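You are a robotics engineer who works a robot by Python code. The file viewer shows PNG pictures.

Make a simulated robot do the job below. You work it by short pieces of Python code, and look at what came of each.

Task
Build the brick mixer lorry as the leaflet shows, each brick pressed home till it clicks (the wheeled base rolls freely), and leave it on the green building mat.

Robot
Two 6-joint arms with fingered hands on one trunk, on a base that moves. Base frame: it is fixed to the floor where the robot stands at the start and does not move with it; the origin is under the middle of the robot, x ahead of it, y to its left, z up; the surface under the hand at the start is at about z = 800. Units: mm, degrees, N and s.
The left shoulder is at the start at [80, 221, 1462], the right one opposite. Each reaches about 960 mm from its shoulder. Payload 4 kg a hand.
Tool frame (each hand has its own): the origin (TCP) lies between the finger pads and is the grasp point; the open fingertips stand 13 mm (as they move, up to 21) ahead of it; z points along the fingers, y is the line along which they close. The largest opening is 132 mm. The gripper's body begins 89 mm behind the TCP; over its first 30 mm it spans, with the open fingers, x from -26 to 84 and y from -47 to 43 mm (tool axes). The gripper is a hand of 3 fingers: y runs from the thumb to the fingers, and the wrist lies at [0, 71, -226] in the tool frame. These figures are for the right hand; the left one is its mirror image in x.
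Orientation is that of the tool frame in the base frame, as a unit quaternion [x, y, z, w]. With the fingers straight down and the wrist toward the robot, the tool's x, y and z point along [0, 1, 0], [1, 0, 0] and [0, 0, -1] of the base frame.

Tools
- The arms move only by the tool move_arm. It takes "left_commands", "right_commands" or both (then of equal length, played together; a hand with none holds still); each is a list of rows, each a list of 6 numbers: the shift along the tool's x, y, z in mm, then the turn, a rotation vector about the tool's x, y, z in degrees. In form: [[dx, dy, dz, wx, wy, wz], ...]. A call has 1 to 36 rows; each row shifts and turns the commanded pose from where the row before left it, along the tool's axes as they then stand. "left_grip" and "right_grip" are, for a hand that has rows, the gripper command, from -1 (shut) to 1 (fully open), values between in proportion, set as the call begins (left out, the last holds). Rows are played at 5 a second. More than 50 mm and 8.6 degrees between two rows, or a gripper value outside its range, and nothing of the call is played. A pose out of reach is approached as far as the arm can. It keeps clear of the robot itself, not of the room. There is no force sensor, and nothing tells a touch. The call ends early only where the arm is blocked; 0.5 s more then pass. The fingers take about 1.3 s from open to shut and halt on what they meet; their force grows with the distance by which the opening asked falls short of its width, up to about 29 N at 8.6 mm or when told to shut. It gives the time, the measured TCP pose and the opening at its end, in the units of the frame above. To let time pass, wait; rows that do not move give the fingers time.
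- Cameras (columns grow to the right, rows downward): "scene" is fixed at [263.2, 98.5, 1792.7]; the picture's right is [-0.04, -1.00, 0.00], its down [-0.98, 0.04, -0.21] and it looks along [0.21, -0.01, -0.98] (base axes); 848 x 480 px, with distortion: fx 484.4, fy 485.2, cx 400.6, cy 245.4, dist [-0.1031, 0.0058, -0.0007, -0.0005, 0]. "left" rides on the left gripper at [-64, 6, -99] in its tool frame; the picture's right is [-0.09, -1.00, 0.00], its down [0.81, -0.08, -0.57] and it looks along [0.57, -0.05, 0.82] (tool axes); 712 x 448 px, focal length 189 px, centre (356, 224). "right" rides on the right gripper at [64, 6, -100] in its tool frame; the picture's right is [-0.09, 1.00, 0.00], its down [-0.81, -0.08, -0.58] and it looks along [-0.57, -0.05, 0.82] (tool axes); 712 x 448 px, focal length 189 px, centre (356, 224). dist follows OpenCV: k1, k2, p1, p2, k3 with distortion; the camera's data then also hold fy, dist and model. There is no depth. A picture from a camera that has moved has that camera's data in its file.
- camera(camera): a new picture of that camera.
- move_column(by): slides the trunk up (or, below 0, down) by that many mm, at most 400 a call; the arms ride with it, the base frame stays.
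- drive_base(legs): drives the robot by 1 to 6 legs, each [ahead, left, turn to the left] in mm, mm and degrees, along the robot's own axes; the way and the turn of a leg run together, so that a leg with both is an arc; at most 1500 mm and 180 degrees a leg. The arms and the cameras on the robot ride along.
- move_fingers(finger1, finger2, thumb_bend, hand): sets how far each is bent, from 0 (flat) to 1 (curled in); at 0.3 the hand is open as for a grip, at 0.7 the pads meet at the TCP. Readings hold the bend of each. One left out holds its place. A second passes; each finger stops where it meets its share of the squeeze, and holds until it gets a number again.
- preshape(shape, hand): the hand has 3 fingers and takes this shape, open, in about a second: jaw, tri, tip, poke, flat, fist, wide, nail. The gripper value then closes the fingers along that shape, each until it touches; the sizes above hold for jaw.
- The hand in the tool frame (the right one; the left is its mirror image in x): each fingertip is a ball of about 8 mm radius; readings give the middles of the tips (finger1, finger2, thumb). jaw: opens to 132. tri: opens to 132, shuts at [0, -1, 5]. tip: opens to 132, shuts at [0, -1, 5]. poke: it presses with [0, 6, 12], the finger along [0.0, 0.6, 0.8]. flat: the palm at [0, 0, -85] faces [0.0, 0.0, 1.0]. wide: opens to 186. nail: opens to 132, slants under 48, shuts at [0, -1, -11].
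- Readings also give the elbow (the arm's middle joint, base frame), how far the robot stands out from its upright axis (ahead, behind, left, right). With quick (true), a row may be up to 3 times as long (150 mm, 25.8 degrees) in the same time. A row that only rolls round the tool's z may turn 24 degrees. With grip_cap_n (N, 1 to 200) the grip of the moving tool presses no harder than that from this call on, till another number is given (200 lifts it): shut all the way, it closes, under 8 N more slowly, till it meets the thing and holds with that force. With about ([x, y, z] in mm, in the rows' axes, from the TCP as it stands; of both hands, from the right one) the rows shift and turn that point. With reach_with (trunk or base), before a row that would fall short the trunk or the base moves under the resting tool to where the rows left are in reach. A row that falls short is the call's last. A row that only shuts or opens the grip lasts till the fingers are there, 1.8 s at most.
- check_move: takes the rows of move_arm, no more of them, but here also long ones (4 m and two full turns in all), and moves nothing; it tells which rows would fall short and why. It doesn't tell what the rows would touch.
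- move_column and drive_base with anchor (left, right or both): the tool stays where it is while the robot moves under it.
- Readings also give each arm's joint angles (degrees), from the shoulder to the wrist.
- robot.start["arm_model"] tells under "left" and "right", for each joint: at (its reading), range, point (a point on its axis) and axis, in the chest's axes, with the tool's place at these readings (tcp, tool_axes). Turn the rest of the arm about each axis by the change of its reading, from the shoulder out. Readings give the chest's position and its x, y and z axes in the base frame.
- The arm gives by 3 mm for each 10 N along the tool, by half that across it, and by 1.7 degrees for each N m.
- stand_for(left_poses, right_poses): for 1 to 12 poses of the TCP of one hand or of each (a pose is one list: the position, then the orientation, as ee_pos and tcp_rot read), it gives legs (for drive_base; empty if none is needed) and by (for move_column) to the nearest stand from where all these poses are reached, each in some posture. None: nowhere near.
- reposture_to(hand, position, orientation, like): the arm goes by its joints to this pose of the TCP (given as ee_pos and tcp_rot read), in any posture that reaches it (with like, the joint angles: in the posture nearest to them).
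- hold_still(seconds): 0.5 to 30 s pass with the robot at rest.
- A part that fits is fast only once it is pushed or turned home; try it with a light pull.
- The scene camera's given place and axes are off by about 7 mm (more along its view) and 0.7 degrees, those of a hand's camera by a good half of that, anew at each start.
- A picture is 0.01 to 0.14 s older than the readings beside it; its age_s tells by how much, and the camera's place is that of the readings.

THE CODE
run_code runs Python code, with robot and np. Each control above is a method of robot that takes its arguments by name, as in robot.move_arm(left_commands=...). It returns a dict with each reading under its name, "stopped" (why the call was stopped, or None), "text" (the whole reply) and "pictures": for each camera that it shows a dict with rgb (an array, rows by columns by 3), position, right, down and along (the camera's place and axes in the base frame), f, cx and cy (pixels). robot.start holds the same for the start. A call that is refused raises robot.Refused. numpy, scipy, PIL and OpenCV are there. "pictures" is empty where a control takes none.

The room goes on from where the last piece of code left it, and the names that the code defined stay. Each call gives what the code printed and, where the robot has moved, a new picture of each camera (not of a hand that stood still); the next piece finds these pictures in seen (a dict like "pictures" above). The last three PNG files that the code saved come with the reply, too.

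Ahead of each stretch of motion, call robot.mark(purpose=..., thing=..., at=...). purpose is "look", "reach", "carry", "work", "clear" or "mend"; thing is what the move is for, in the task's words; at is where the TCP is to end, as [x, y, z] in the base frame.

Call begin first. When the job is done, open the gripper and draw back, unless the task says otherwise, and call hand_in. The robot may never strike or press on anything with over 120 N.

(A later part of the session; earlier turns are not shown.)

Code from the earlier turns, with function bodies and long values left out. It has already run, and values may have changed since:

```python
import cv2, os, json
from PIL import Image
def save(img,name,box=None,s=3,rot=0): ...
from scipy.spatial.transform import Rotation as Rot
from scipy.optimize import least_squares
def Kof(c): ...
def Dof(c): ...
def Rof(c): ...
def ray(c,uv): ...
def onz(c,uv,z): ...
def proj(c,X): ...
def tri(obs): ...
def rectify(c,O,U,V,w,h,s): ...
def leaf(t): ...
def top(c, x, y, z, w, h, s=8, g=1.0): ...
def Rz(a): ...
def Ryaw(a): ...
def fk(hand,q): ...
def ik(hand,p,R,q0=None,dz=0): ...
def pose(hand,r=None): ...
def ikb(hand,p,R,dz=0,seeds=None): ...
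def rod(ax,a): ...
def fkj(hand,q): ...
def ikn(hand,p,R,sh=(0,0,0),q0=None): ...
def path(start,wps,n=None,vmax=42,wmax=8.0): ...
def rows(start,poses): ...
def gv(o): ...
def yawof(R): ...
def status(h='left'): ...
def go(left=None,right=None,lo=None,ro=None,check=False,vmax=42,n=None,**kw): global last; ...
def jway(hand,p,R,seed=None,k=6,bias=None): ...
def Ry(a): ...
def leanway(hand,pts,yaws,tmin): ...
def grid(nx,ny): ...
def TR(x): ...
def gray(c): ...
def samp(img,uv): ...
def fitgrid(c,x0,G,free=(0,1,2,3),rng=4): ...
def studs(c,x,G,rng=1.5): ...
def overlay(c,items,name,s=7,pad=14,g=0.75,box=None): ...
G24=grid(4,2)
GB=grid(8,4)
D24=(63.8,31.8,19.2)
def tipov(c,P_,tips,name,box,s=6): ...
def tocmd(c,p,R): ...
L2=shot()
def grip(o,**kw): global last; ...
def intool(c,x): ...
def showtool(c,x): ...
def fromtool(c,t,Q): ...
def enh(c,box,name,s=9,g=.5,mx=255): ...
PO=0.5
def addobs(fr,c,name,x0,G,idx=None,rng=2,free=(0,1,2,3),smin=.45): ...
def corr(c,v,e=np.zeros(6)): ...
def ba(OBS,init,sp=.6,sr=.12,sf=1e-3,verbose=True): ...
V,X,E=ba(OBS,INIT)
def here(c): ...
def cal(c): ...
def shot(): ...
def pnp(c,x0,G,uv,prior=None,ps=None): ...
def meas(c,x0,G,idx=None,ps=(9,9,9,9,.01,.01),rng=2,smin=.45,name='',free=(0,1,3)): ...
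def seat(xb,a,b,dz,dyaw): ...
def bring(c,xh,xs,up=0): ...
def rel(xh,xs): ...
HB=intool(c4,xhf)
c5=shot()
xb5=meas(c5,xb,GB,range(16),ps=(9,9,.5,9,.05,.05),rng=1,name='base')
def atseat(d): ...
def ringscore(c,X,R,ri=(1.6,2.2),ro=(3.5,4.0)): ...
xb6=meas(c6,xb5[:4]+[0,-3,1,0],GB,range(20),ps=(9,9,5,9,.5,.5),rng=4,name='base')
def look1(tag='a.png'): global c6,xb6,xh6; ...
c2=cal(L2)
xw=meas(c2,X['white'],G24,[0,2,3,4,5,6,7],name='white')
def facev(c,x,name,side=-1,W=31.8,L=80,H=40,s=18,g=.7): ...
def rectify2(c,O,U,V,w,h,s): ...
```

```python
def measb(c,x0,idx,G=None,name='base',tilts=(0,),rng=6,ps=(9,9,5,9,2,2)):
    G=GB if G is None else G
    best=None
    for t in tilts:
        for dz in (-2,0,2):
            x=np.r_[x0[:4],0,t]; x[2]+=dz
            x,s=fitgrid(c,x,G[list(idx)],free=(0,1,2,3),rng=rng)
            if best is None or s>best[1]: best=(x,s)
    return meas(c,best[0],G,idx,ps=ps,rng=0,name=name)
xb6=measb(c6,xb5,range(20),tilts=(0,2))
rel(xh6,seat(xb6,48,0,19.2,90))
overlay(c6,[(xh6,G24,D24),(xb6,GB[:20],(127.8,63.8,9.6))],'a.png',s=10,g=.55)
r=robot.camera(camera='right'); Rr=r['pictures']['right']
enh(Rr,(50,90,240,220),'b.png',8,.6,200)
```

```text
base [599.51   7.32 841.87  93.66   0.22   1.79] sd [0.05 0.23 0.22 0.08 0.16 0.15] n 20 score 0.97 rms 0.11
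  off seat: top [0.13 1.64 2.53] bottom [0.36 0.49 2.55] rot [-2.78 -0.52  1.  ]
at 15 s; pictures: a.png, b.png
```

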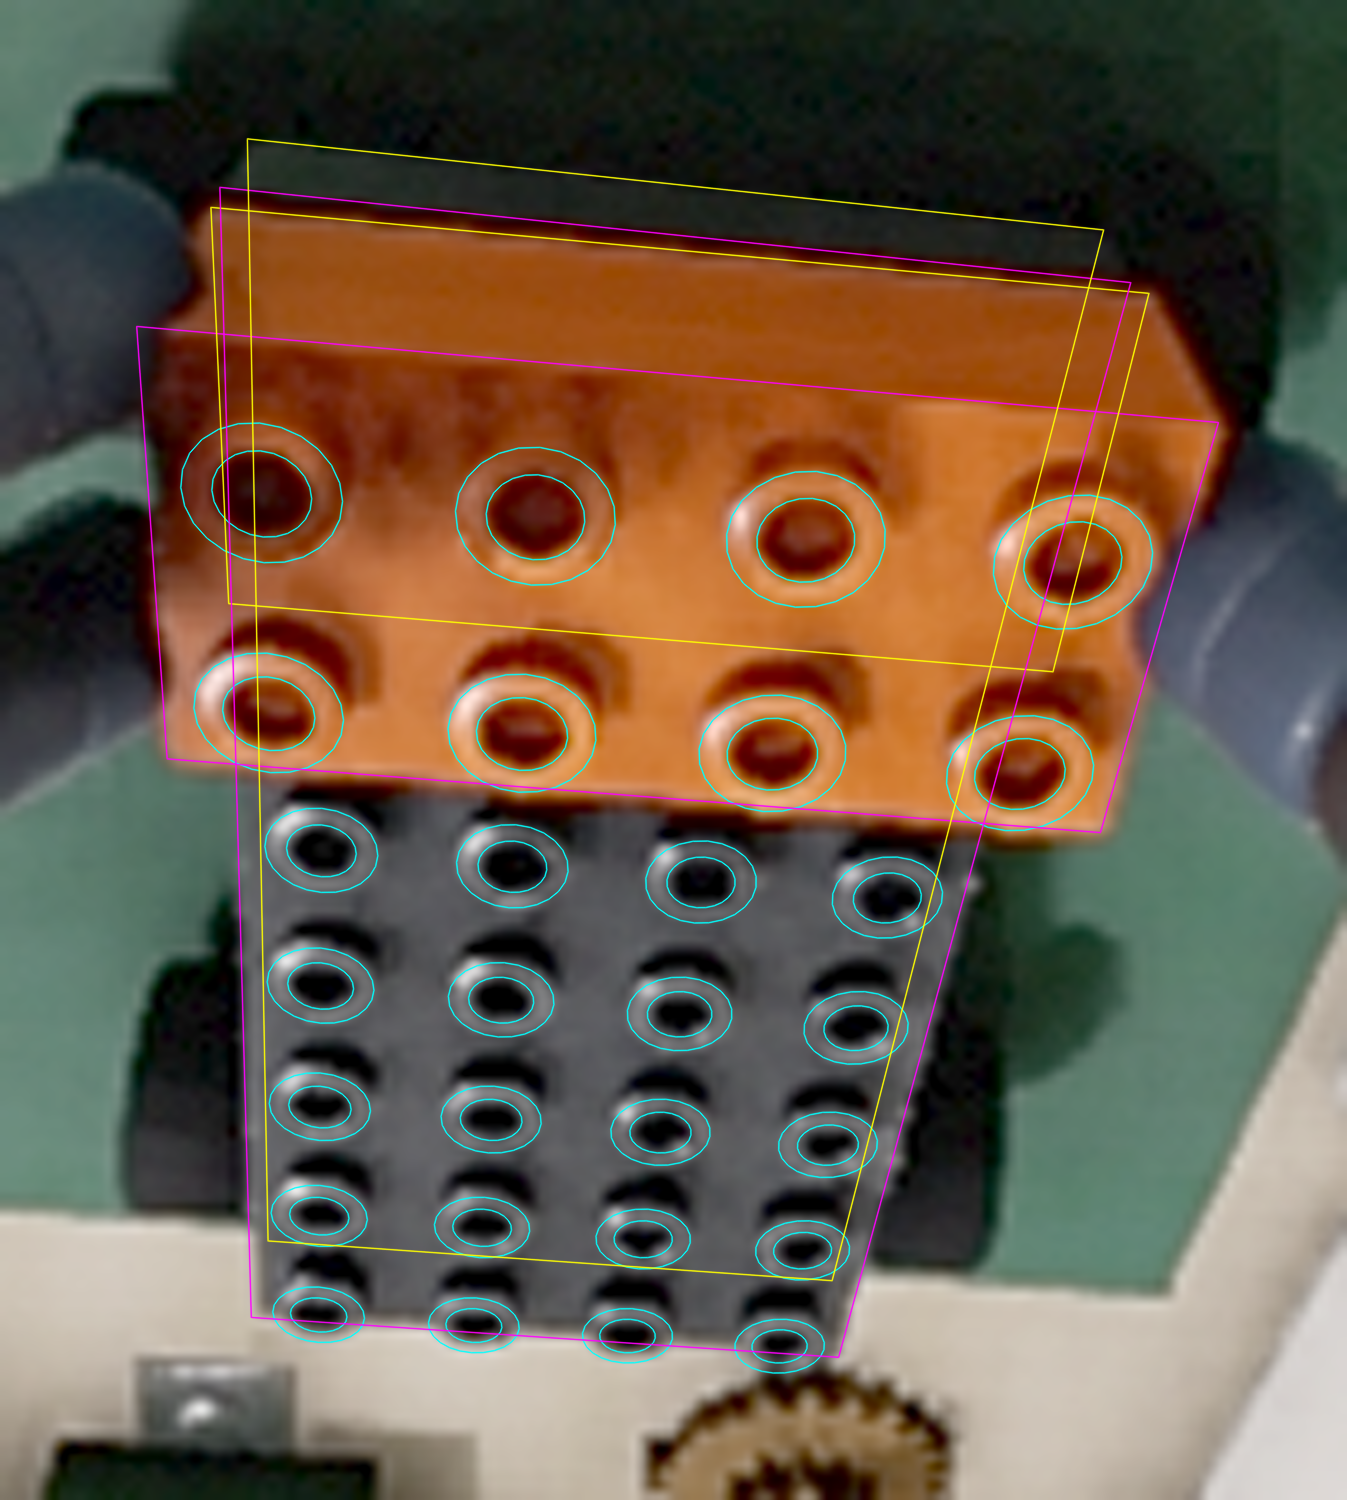

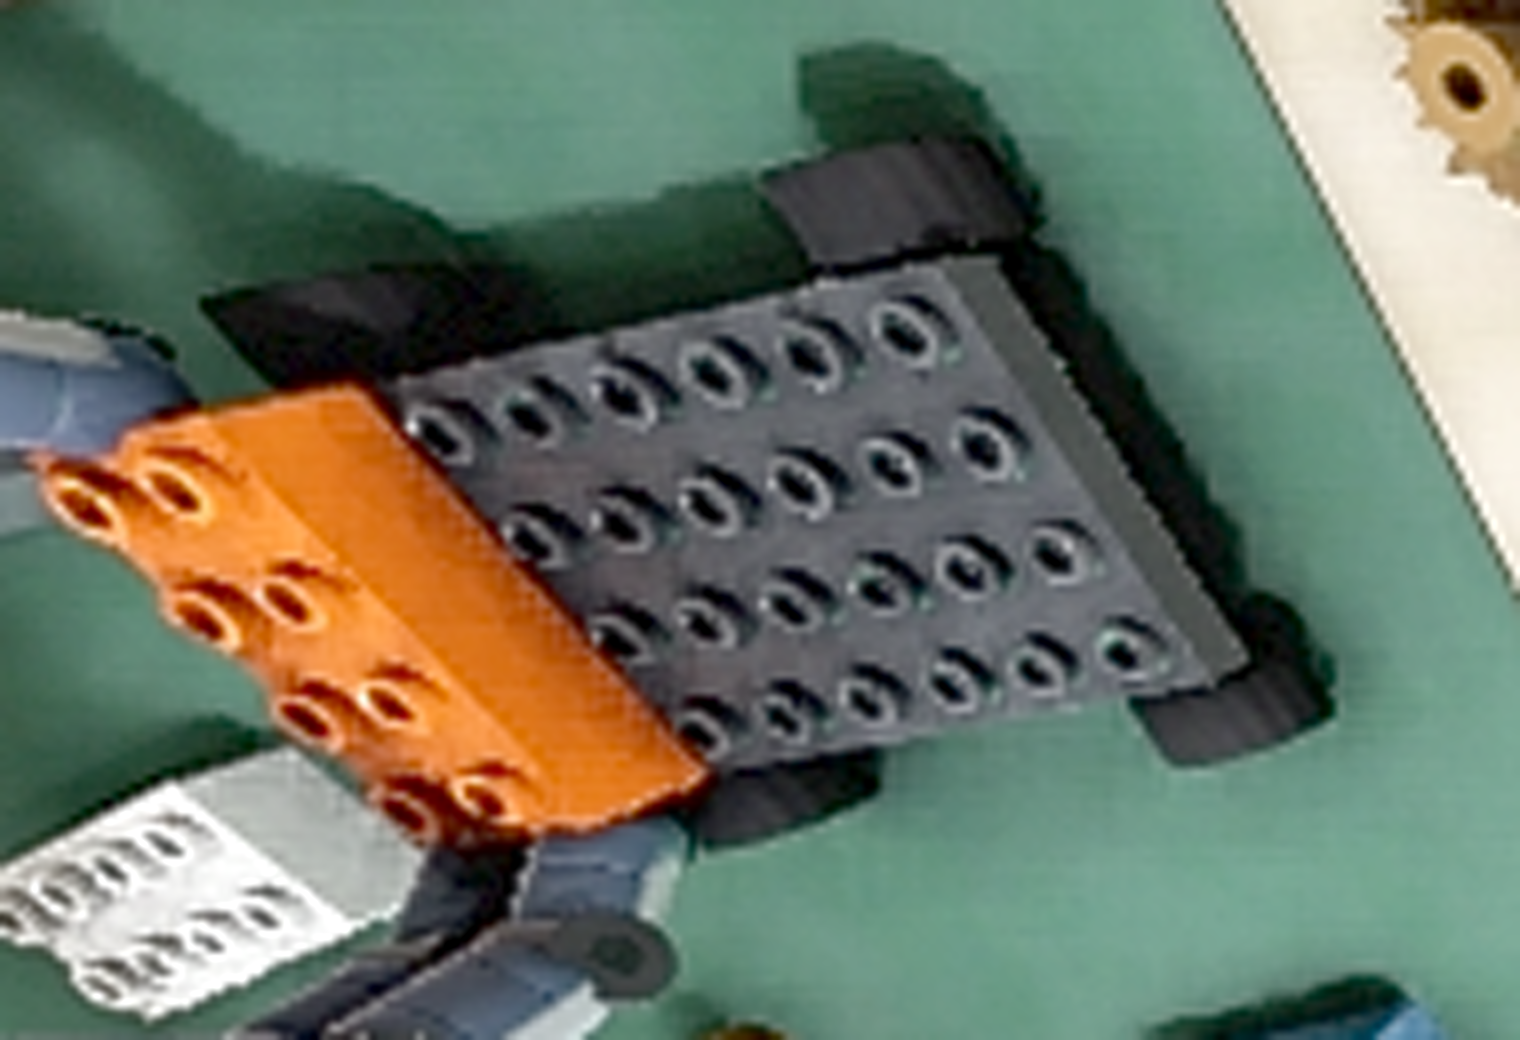

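```python
HIST=[c5,c6]
def look1(tag='a.png',tilts=(0,)):
    global c6,xh6,xb6,HB
    c6=shot(); HIST.append(c6)
    xh6=meas(c6,fromtool(c6,*HB),G24,ps=(9,9,9,9,3,3),name='held',rng=2,free=(0,1,2,3)); showtool(c6,xh6); HB=intool(c6,xh6)
    xb6=measb(c6,xb5,range(20),tilts=tilts)
    pb,Rb=TR(xb6); ph,Rh=TR(xh6)
    print('  brick bottom in base axes, from seat:',Rb.T@(ph-23.7*Rh[:,2]-pb)-[48,0,-4.5],'rot',Rot.from_matrix(Rb.T@Rh@Rz(-90)).as_rotvec(degrees=True))
    overlay(c6,[(xh6,G24,D24),(xb6,GB[:20],(127.8,63.8,9.6))],tag,s=10,g=.55)
HB=intool(c6,xh6)
go([atseat(1.5)],vmax=4)
look1('a.png')
go([atseat(6)],vmax=2.5)
look1('b.png',tilts=(0,-2))
```

```text
left t 16.3 pos [597.5  63.3 857. ] yaw -175.1 err [-1.9  -0.07  1.54] [0.06 0.08 0.3 ] open 58.7 tips [[-11.8, 39.0, 5.3], [12.1, 39.0, 4.8], [0.4, -34.5, 2.6]] stopped None chest [4.4, 0.2, 1461.7]
held [ 595.75   60.16  863.53 -175.25    1.29    0.48] sd [0.05 0.15 0.21 0.23 0.43 0.35] n 8 score 0.96 rms 0.12
  in tool [ 3.07  3.24 -6.54] axis angle -0.06 normal tilt x,y -1.37 1.01
base [599.91  12.48 842.89  95.07  -0.07  -0.91] sd [0.06 0.25 0.25 0.09 0.16 0.15] n 20 score 0.96 rms 0.13
  brick bottom in base axes, from seat: [-0.73 -0.27  0.71] rot [-0.41  2.2  -0.32]
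left t 17.1 pos [596.8  62.5 860.7] yaw -175.4 err [-2.6  -0.87  0.74] [ 0.38  0.26 -0.02] open 58.7 tips [[-11.8, 39.0, 5.3], [12.1, 39.0, 4.8], [0.4, -34.5, 2.6]] stopped None chest [4.4, 0.1, 1461.8]
held [ 593.86   58.06  867.08 -175.52   -0.45    0.47] sd [0.05 0.15 0.21 0.23 0.44 0.34] n 8 score 0.95 rms 0.14
  in tool [ 3.29  3.34 -6.39] axis angle -0.20 normal tilt x,y 0.28 0.96
base [597.8   11.23 845.27  94.83  -0.16  -2.63] sd [0.05 0.24 0.24 0.08 0.15 0.13] n 20 score 0.95 rms 0.11
  brick bottom in base axes, from seat: [-0.96 -0.2   0.45] rot [-0.32  2.19 -0.34]
at 17 s; pictures: scene, left, a.png, b.png
```

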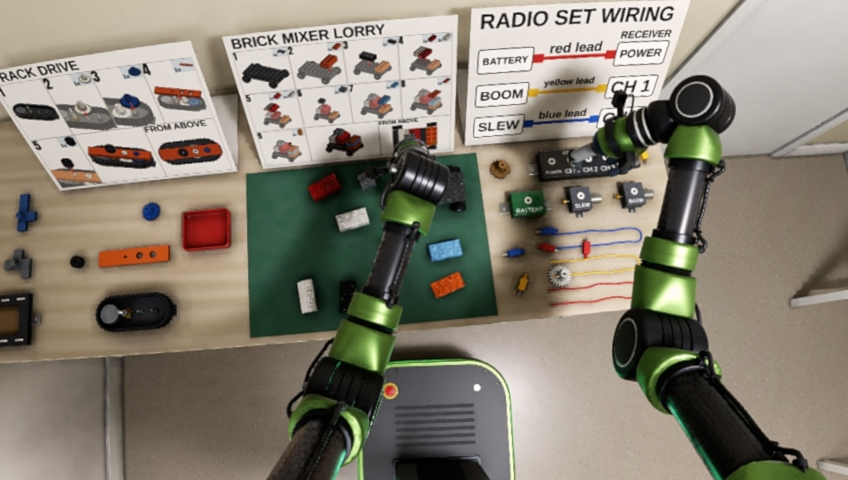

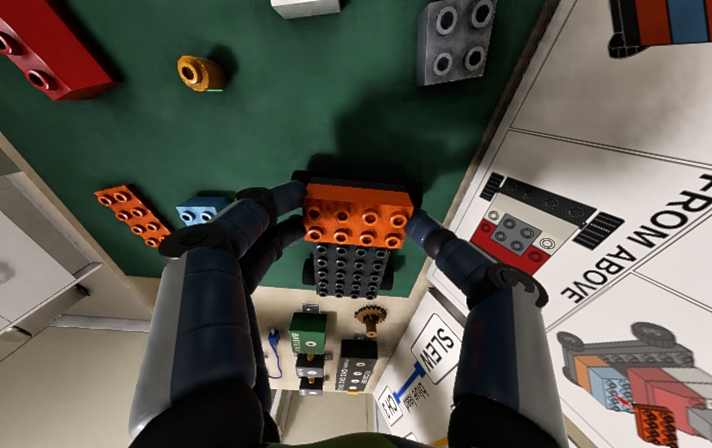

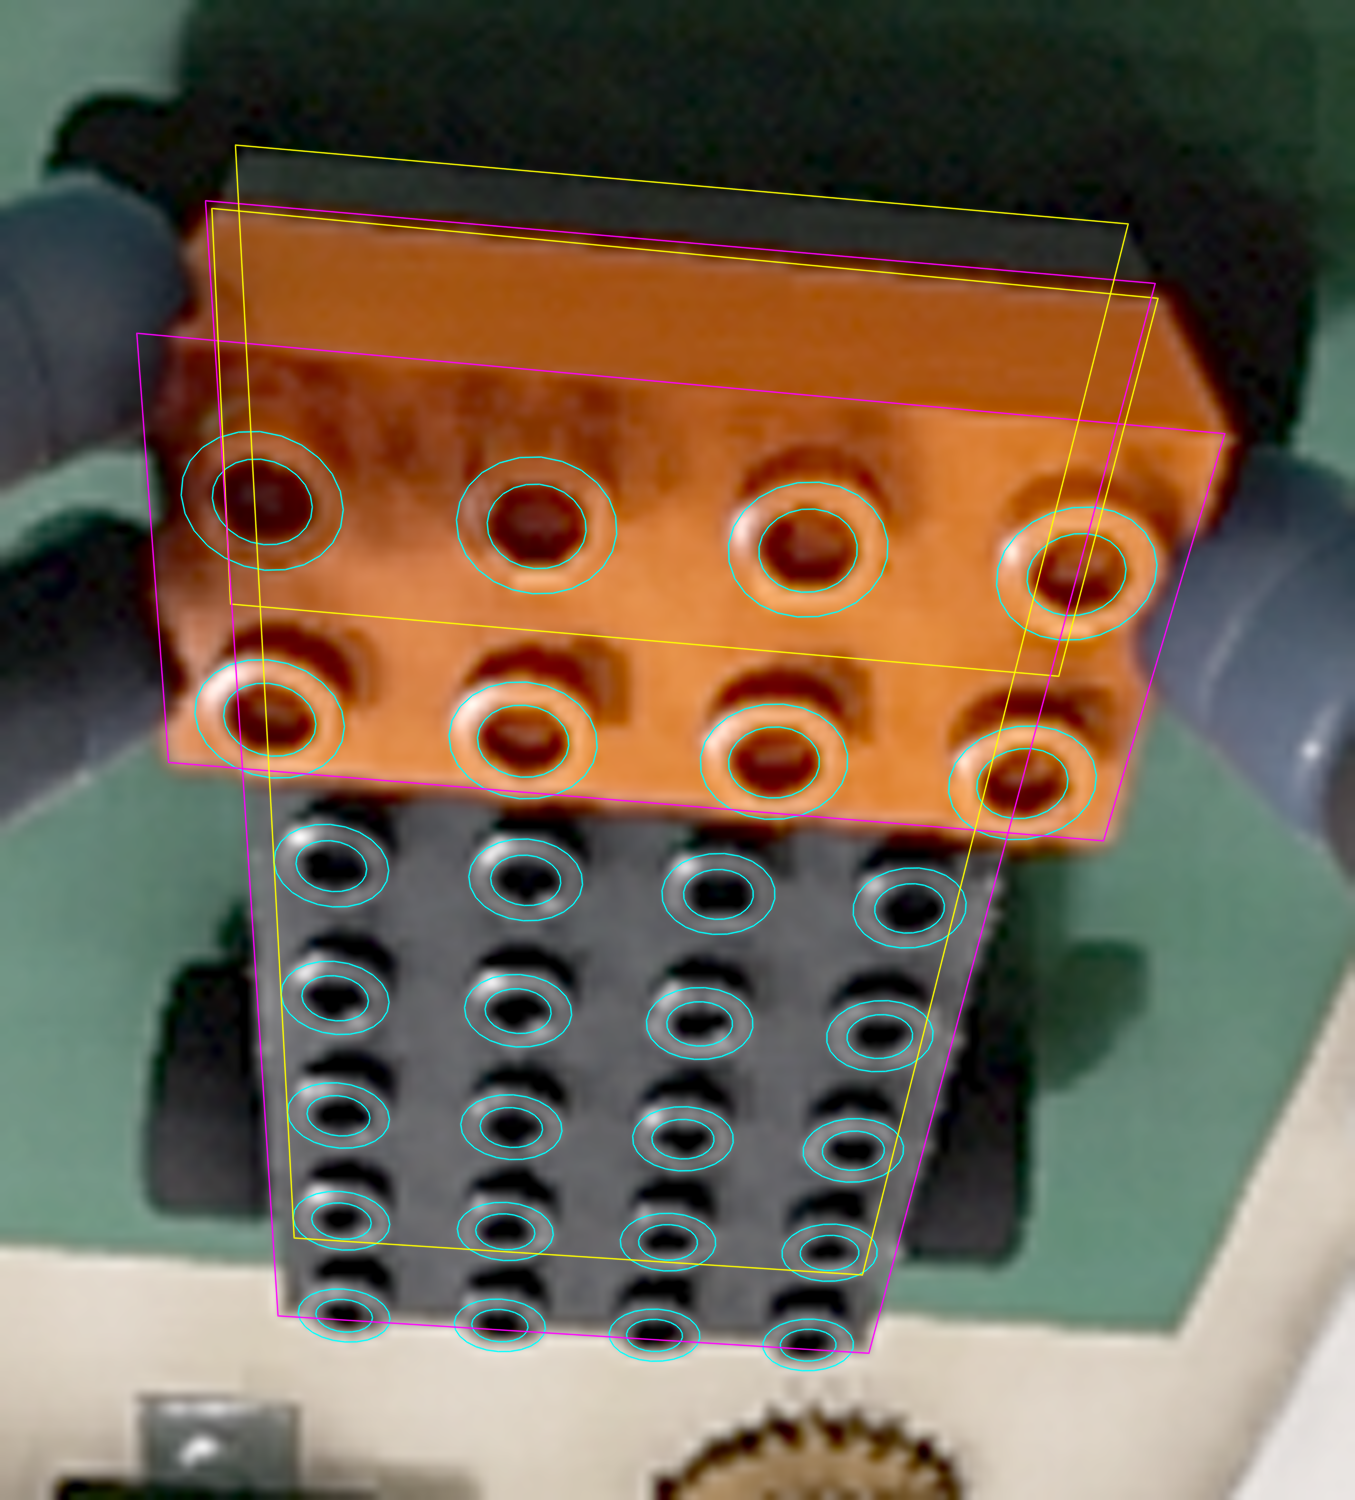

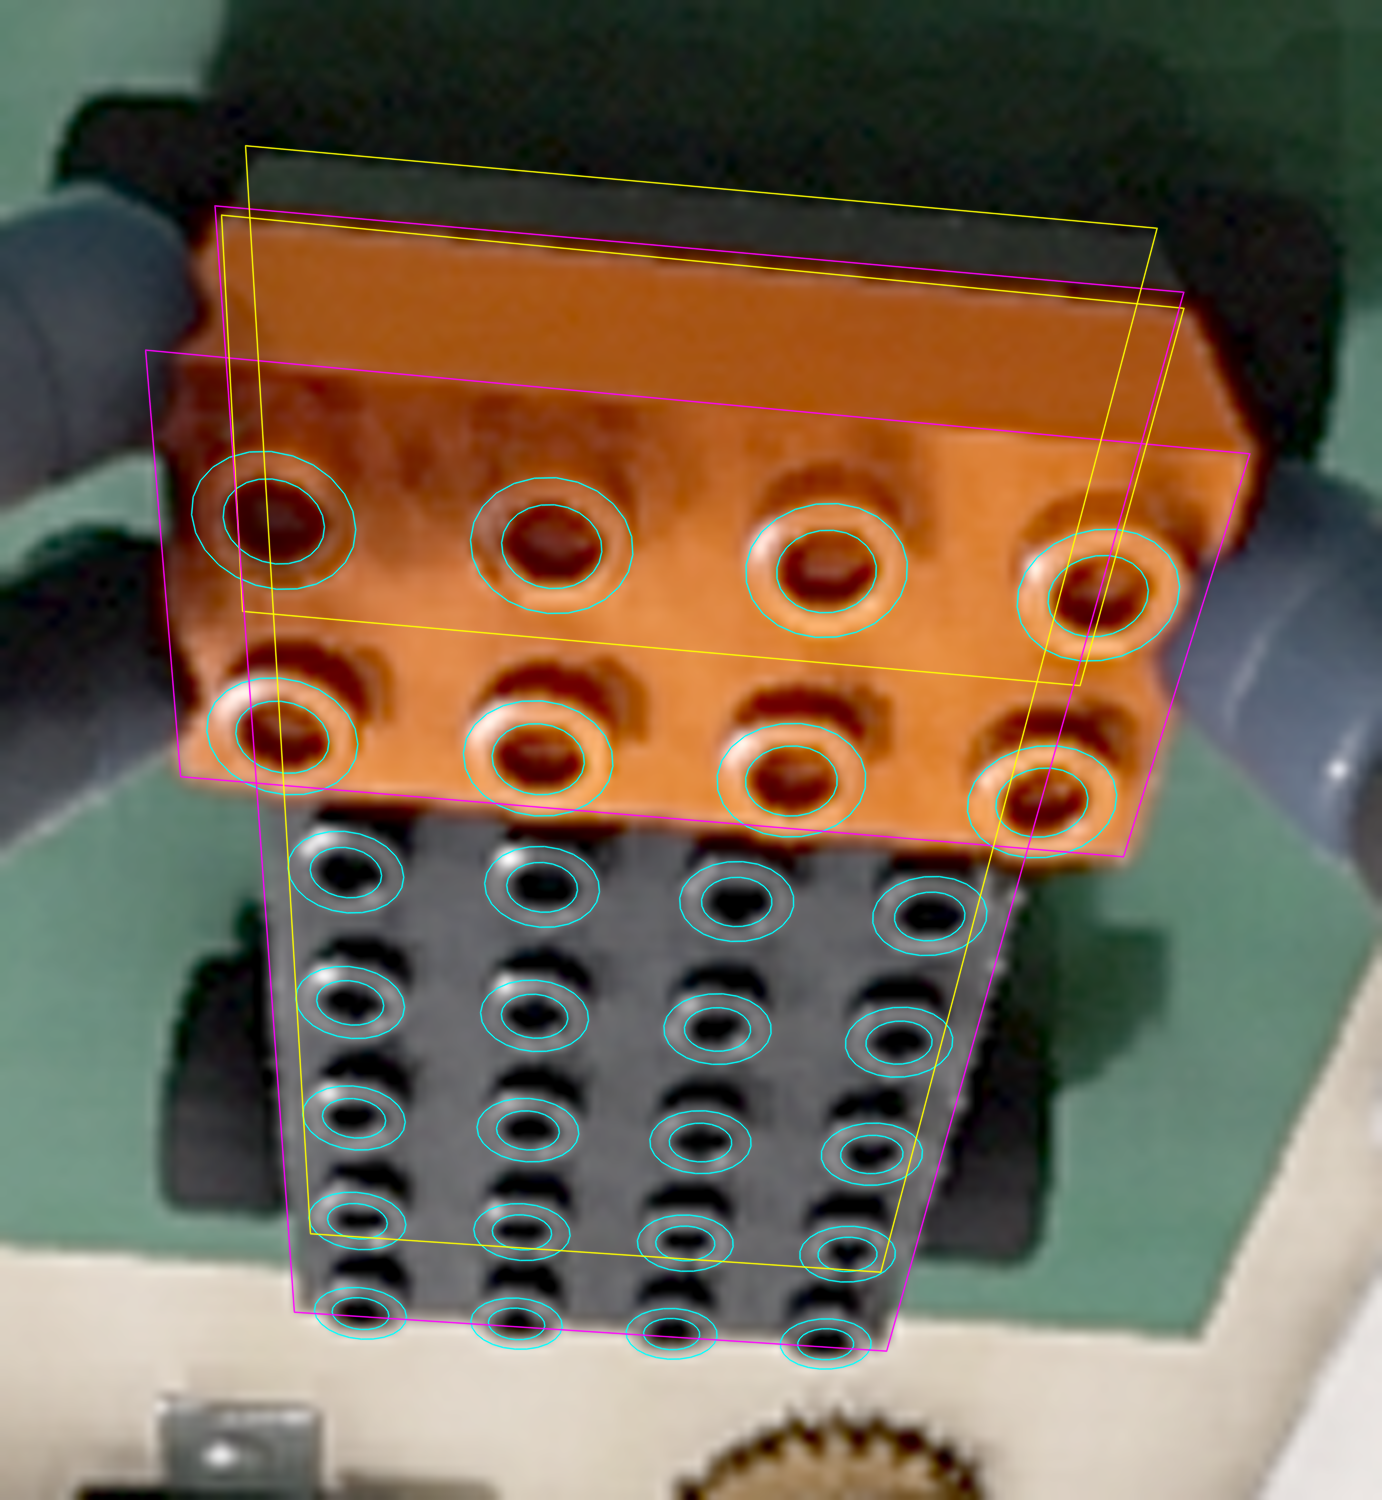

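```python
Rr2=robot.camera(camera='right')['pictures']['right']
facev(c6,xh6,'c.png',side=-1,H=50,g=.5)
go([atseat(0),atseat(-8)],vmax=4)
look1('a.png',tilts=(0,1.5))
Rr3=robot.camera(camera='right')['pictures']['right']
ims=[cv2.resize((np.clip(c['rgb'][125:205,50:165]/200,0,1)**.6*255).astype(np.uint8),None,fx=6,fy=6,interpolation=cv2.INTER_CUBIC) for c in (Rr,Rr2,Rr3)]
Image.fromarray(np.vstack(ims)).save('b.png')
```

```text
left t 18.4 pos [598.   61.7 853.5] yaw -175.2 err [-1.4  -1.67  7.54] [-0.02 -0.    0.14] open 58.7 tips [[-11.8, 39.0, 5.3], [12.1, 39.0, 4.8], [0.4, -34.5, 2.6]] stopped None chest [1.4, -1.9, 1462.5]
held [ 592.88   57.6   862.29 -175.56    2.32    0.4 ] sd [0.05 0.15 0.2  0.23 0.47 0.35] n 8 score 0.95 rms 0.13
  in tool [ 2.82  3.57 -7.48] axis angle -0.13 normal tilt x,y -2.30 0.90
base [596.75   9.37 842.5   94.67   0.07   0.38] sd [0.05 0.24 0.23 0.09 0.16 0.14] n 20 score 0.96 rms 0.12
  brick bottom in base axes, from seat: [-0.55 -0.23  0.92] rot [-0.46  1.95 -0.23]
at 18 s; pictures: scene, left, c.png, a.png, b.png
```

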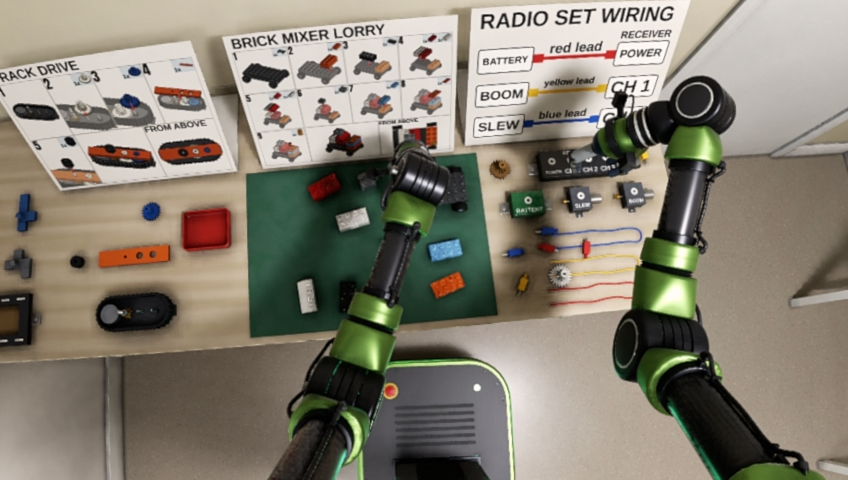

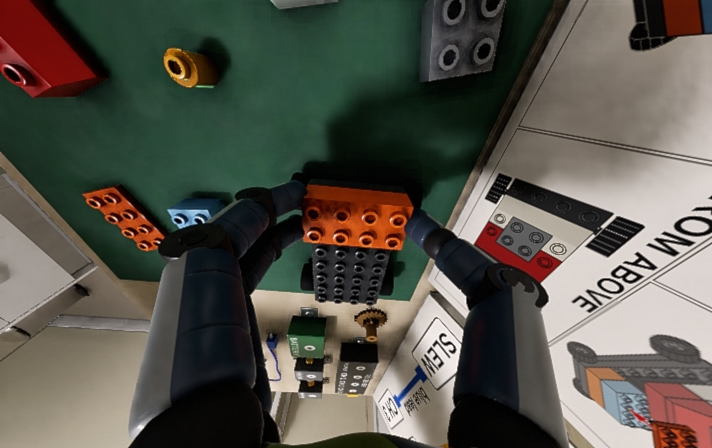

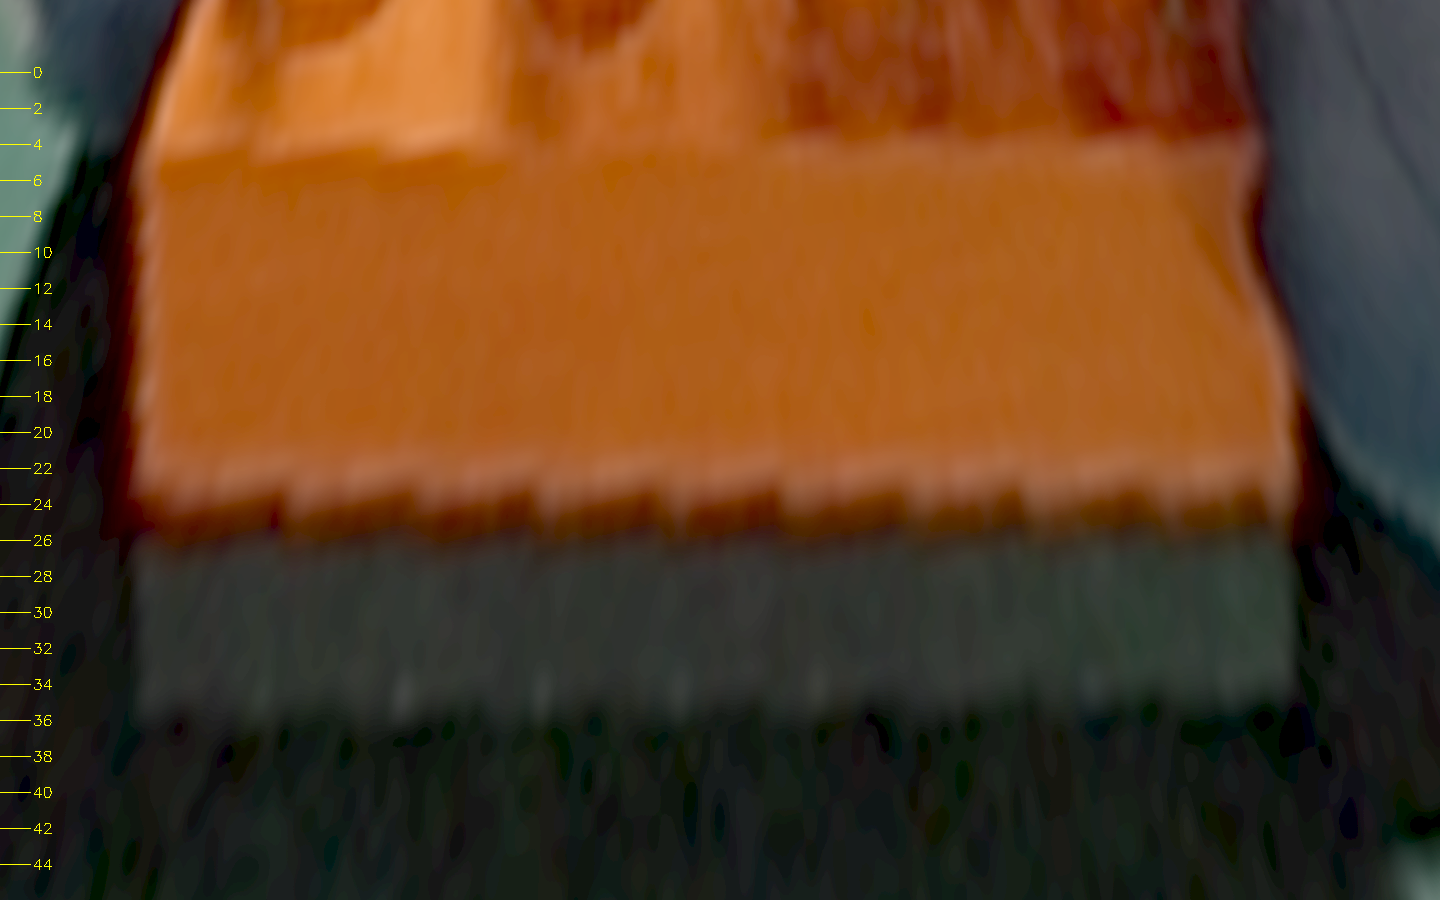

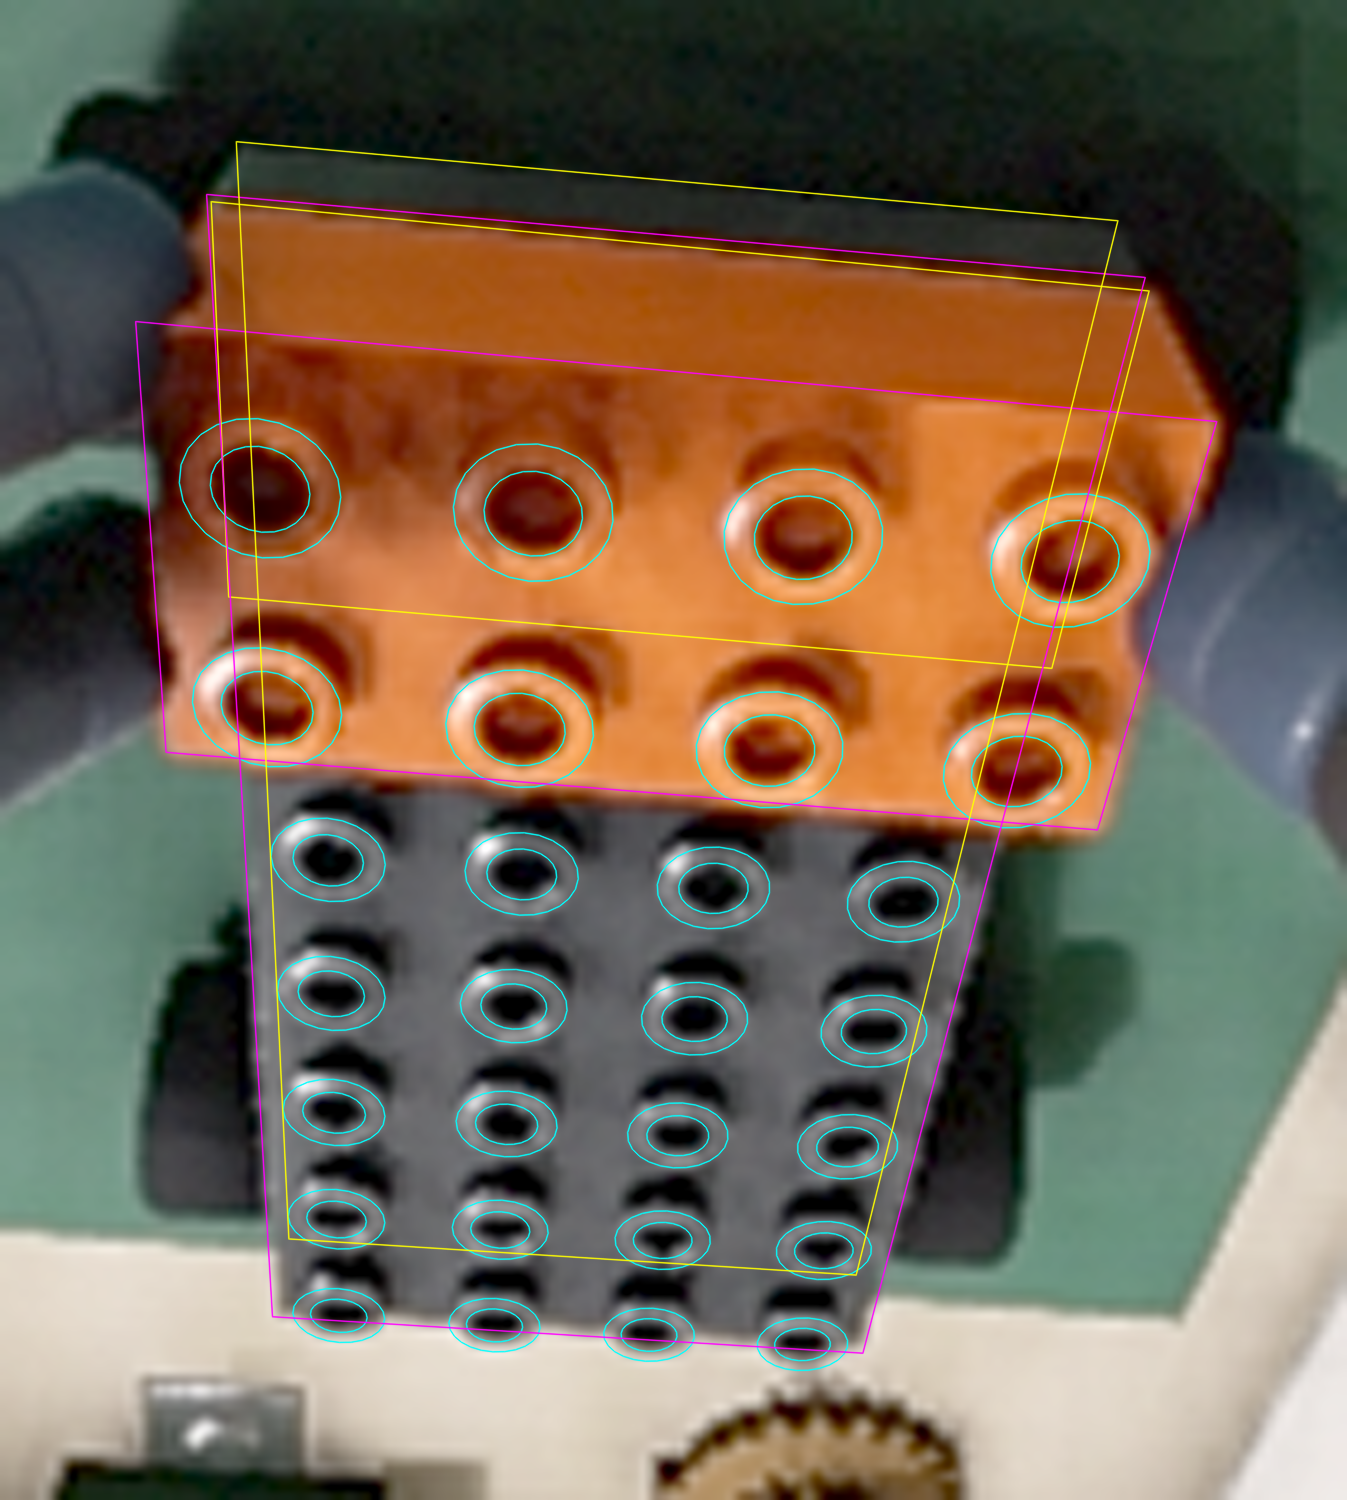

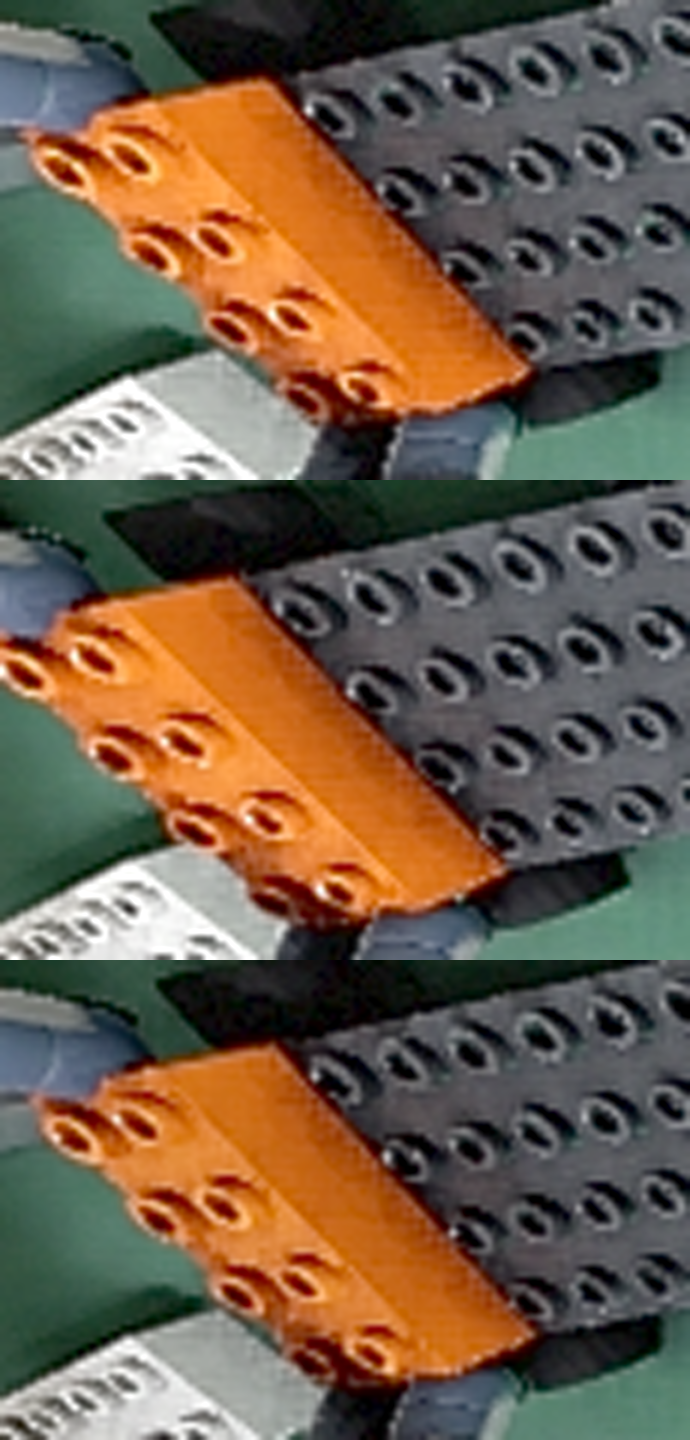

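```python
def getuv(c,x,G,idx,smin=.4):
    idx=np.array(list(idx)); uv,S=studs(c,x,G[idx]); ok=S>smin; return G[idx][ok],uv[ok]
def joint(views,rel0):
    """views: (c,xbase,Gb,uvb,Gh,uvh); one relative pose"""
    def res(z):
        pr,Rr_=TR(z[:6]); out=[]
        for i,(c,xb,Gb,ub,Gh,uh) in enumerate(views):
            p,R=TR(z[6+6*i:12+6*i])
            out+=[(proj(c,p+Gb@R.T)-ub).ravel()/.15,(proj(c,p+(pr+Gh@Rr_.T)@R.T)-uh).ravel()/.15]
        return np.concatenate(out)
    r=least_squares(res,np.r_[rel0,np.concatenate([v[1] for v in views])],loss='soft_l1',f_scale=1.5)
    sd=np.sqrt(np.diag(np.linalg.inv(r.jac.T@r.jac)))
    print('rel',r.x[:6],'sd',sd[:6],'rms',np.sqrt(np.mean(r.fun**2))*.15); return r.x
def stereo(cl,cr,name):
    xh=meas(cl,fromtool(cl,*HB),G24,ps=(9,9,9,9,3,3),name='L held',rng=3,free=(0,1,2,3))
    xb=measb(cl,xb5,range(20),tilts=(-2,0,2),name='L base')
    xbr=measb(cr,xb+np.array([2,2,0,0,0,0]),range(24),tilts=(xb[5],),name='R base',rng=7)
    pb,Rb=TR(xb);ph,Rh=TR(xh);pr,Rr_=TR(xbr); p=pr+Rr_@Rb.T@(ph-pb); R=Rr_@Rb.T@Rh
    y=np.degrees(np.arctan2(R[1,0],R[0,0])); rv=Rot.from_matrix(Rz(-y)@R).as_rotvec(degrees=True)
    xhr=meas(cr,np.r_[p,y,rv[:2]],G24,ps=(9,9,9,9,1,1),name='R held',rng=2)
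    overlay(cr,[(xhr,G24,D24),(xbr,GB[:24],(127.8,63.8,9.6))],name,s=10,g=.55)
    return joint([(cl,xb,*getuv(cl,xb,GB,range(20)),*getuv(cl,xh,G24,range(8))),(cr,xbr,*getuv(cr,xbr,GB,range(24)),*getuv(cr,xhr,G24,range(8)))],[48,0,19.2,90,0,0])
stereo(HIST[1],Rr,'a.png'); stereo(HIST[3],Rr2,'b.png'); z=stereo(HIST[4],Rr3,'c.png')
```

```text
L held [ 596.59   56.86  863.61 -175.34    2.87    0.35] sd [0.05 0.14 0.19 0.23 0.46 0.34] n 8 score 0.96 rms 0.11
L base [599.51   7.32 841.87  93.66   0.22   1.79] sd [0.05 0.23 0.22 0.08 0.16 0.15] n 20 score 0.97 rms 0.11
R base [599.27  19.08 838.21  94.94   0.55   0.45] sd [0.11 0.6  0.48 0.1  0.18 0.17] n 20 score 0.74 rms 0.10
R held [ 593.19   74.34  859.4  -170.74    2.83    0.04] sd [1.37 7.72 4.81 0.81 0.92 1.  ] n 2 score 0.18 rms 0.06
rel [49.71  0.56 24.66 91.56  0.8   1.43] sd [0.15 0.16 0.18 0.23 0.45 0.37] rms 0.20236125642672909
L held [ 593.86   58.06  867.09 -175.53   -0.45    0.45] sd [0.05 0.15 0.21 0.23 0.44 0.34] n 8 score 0.95 rms 0.14
L base [597.8   11.23 845.27  94.83  -0.16  -2.63] sd [0.05 0.24 0.24 0.08 0.15 0.13] n 20 score 0.95 rms 0.11
R base [597.66  21.68 843.11  95.05   0.7   -2.47] sd [0.11 0.57 0.45 0.1  0.19 0.17] n 20 score 0.76 rms 0.09
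R held [ 592.9    72.36  862.63 -173.33    1.64   -0.93] sd [0.26 1.49 0.91 0.62 0.68 0.44] n 5 score 0.57 rms 0.07
rel [48.19  0.02 19.9  89.81  2.61  0.58] sd [0.12 0.1  0.13 0.16 0.45 0.21] rms 0.17119342569699367
L held [ 592.88   57.6   862.31 -175.58    2.33    0.36] sd [0.05 0.15 0.2  0.23 0.47 0.35] n 8 score 0.96 rms 0.13
L base [596.75   9.37 842.5   94.67   0.07   0.38] sd [0.05 0.24 0.23 0.09 0.16 0.14] n 20 score 0.96 rms 0.12
R base [599.23  19.58 838.66  94.92   0.62   0.37] sd [0.11 0.59 0.48 0.1  0.19 0.17] n 20 score 0.76 rms 0.11
R held [ 594.5    72.87  854.86 -173.69    3.45   -0.63] sd [0.28 1.68 1.07 0.63 0.68 0.47] n 5 score 0.49 rms 0.11
rel [48.19 -0.06 19.97 89.86  2.6   0.64] sd [0.13 0.11 0.15 0.17 0.48 0.23] rms 0.15689801633271602
at 18 s; pictures: a.png, b.png, c.png
```

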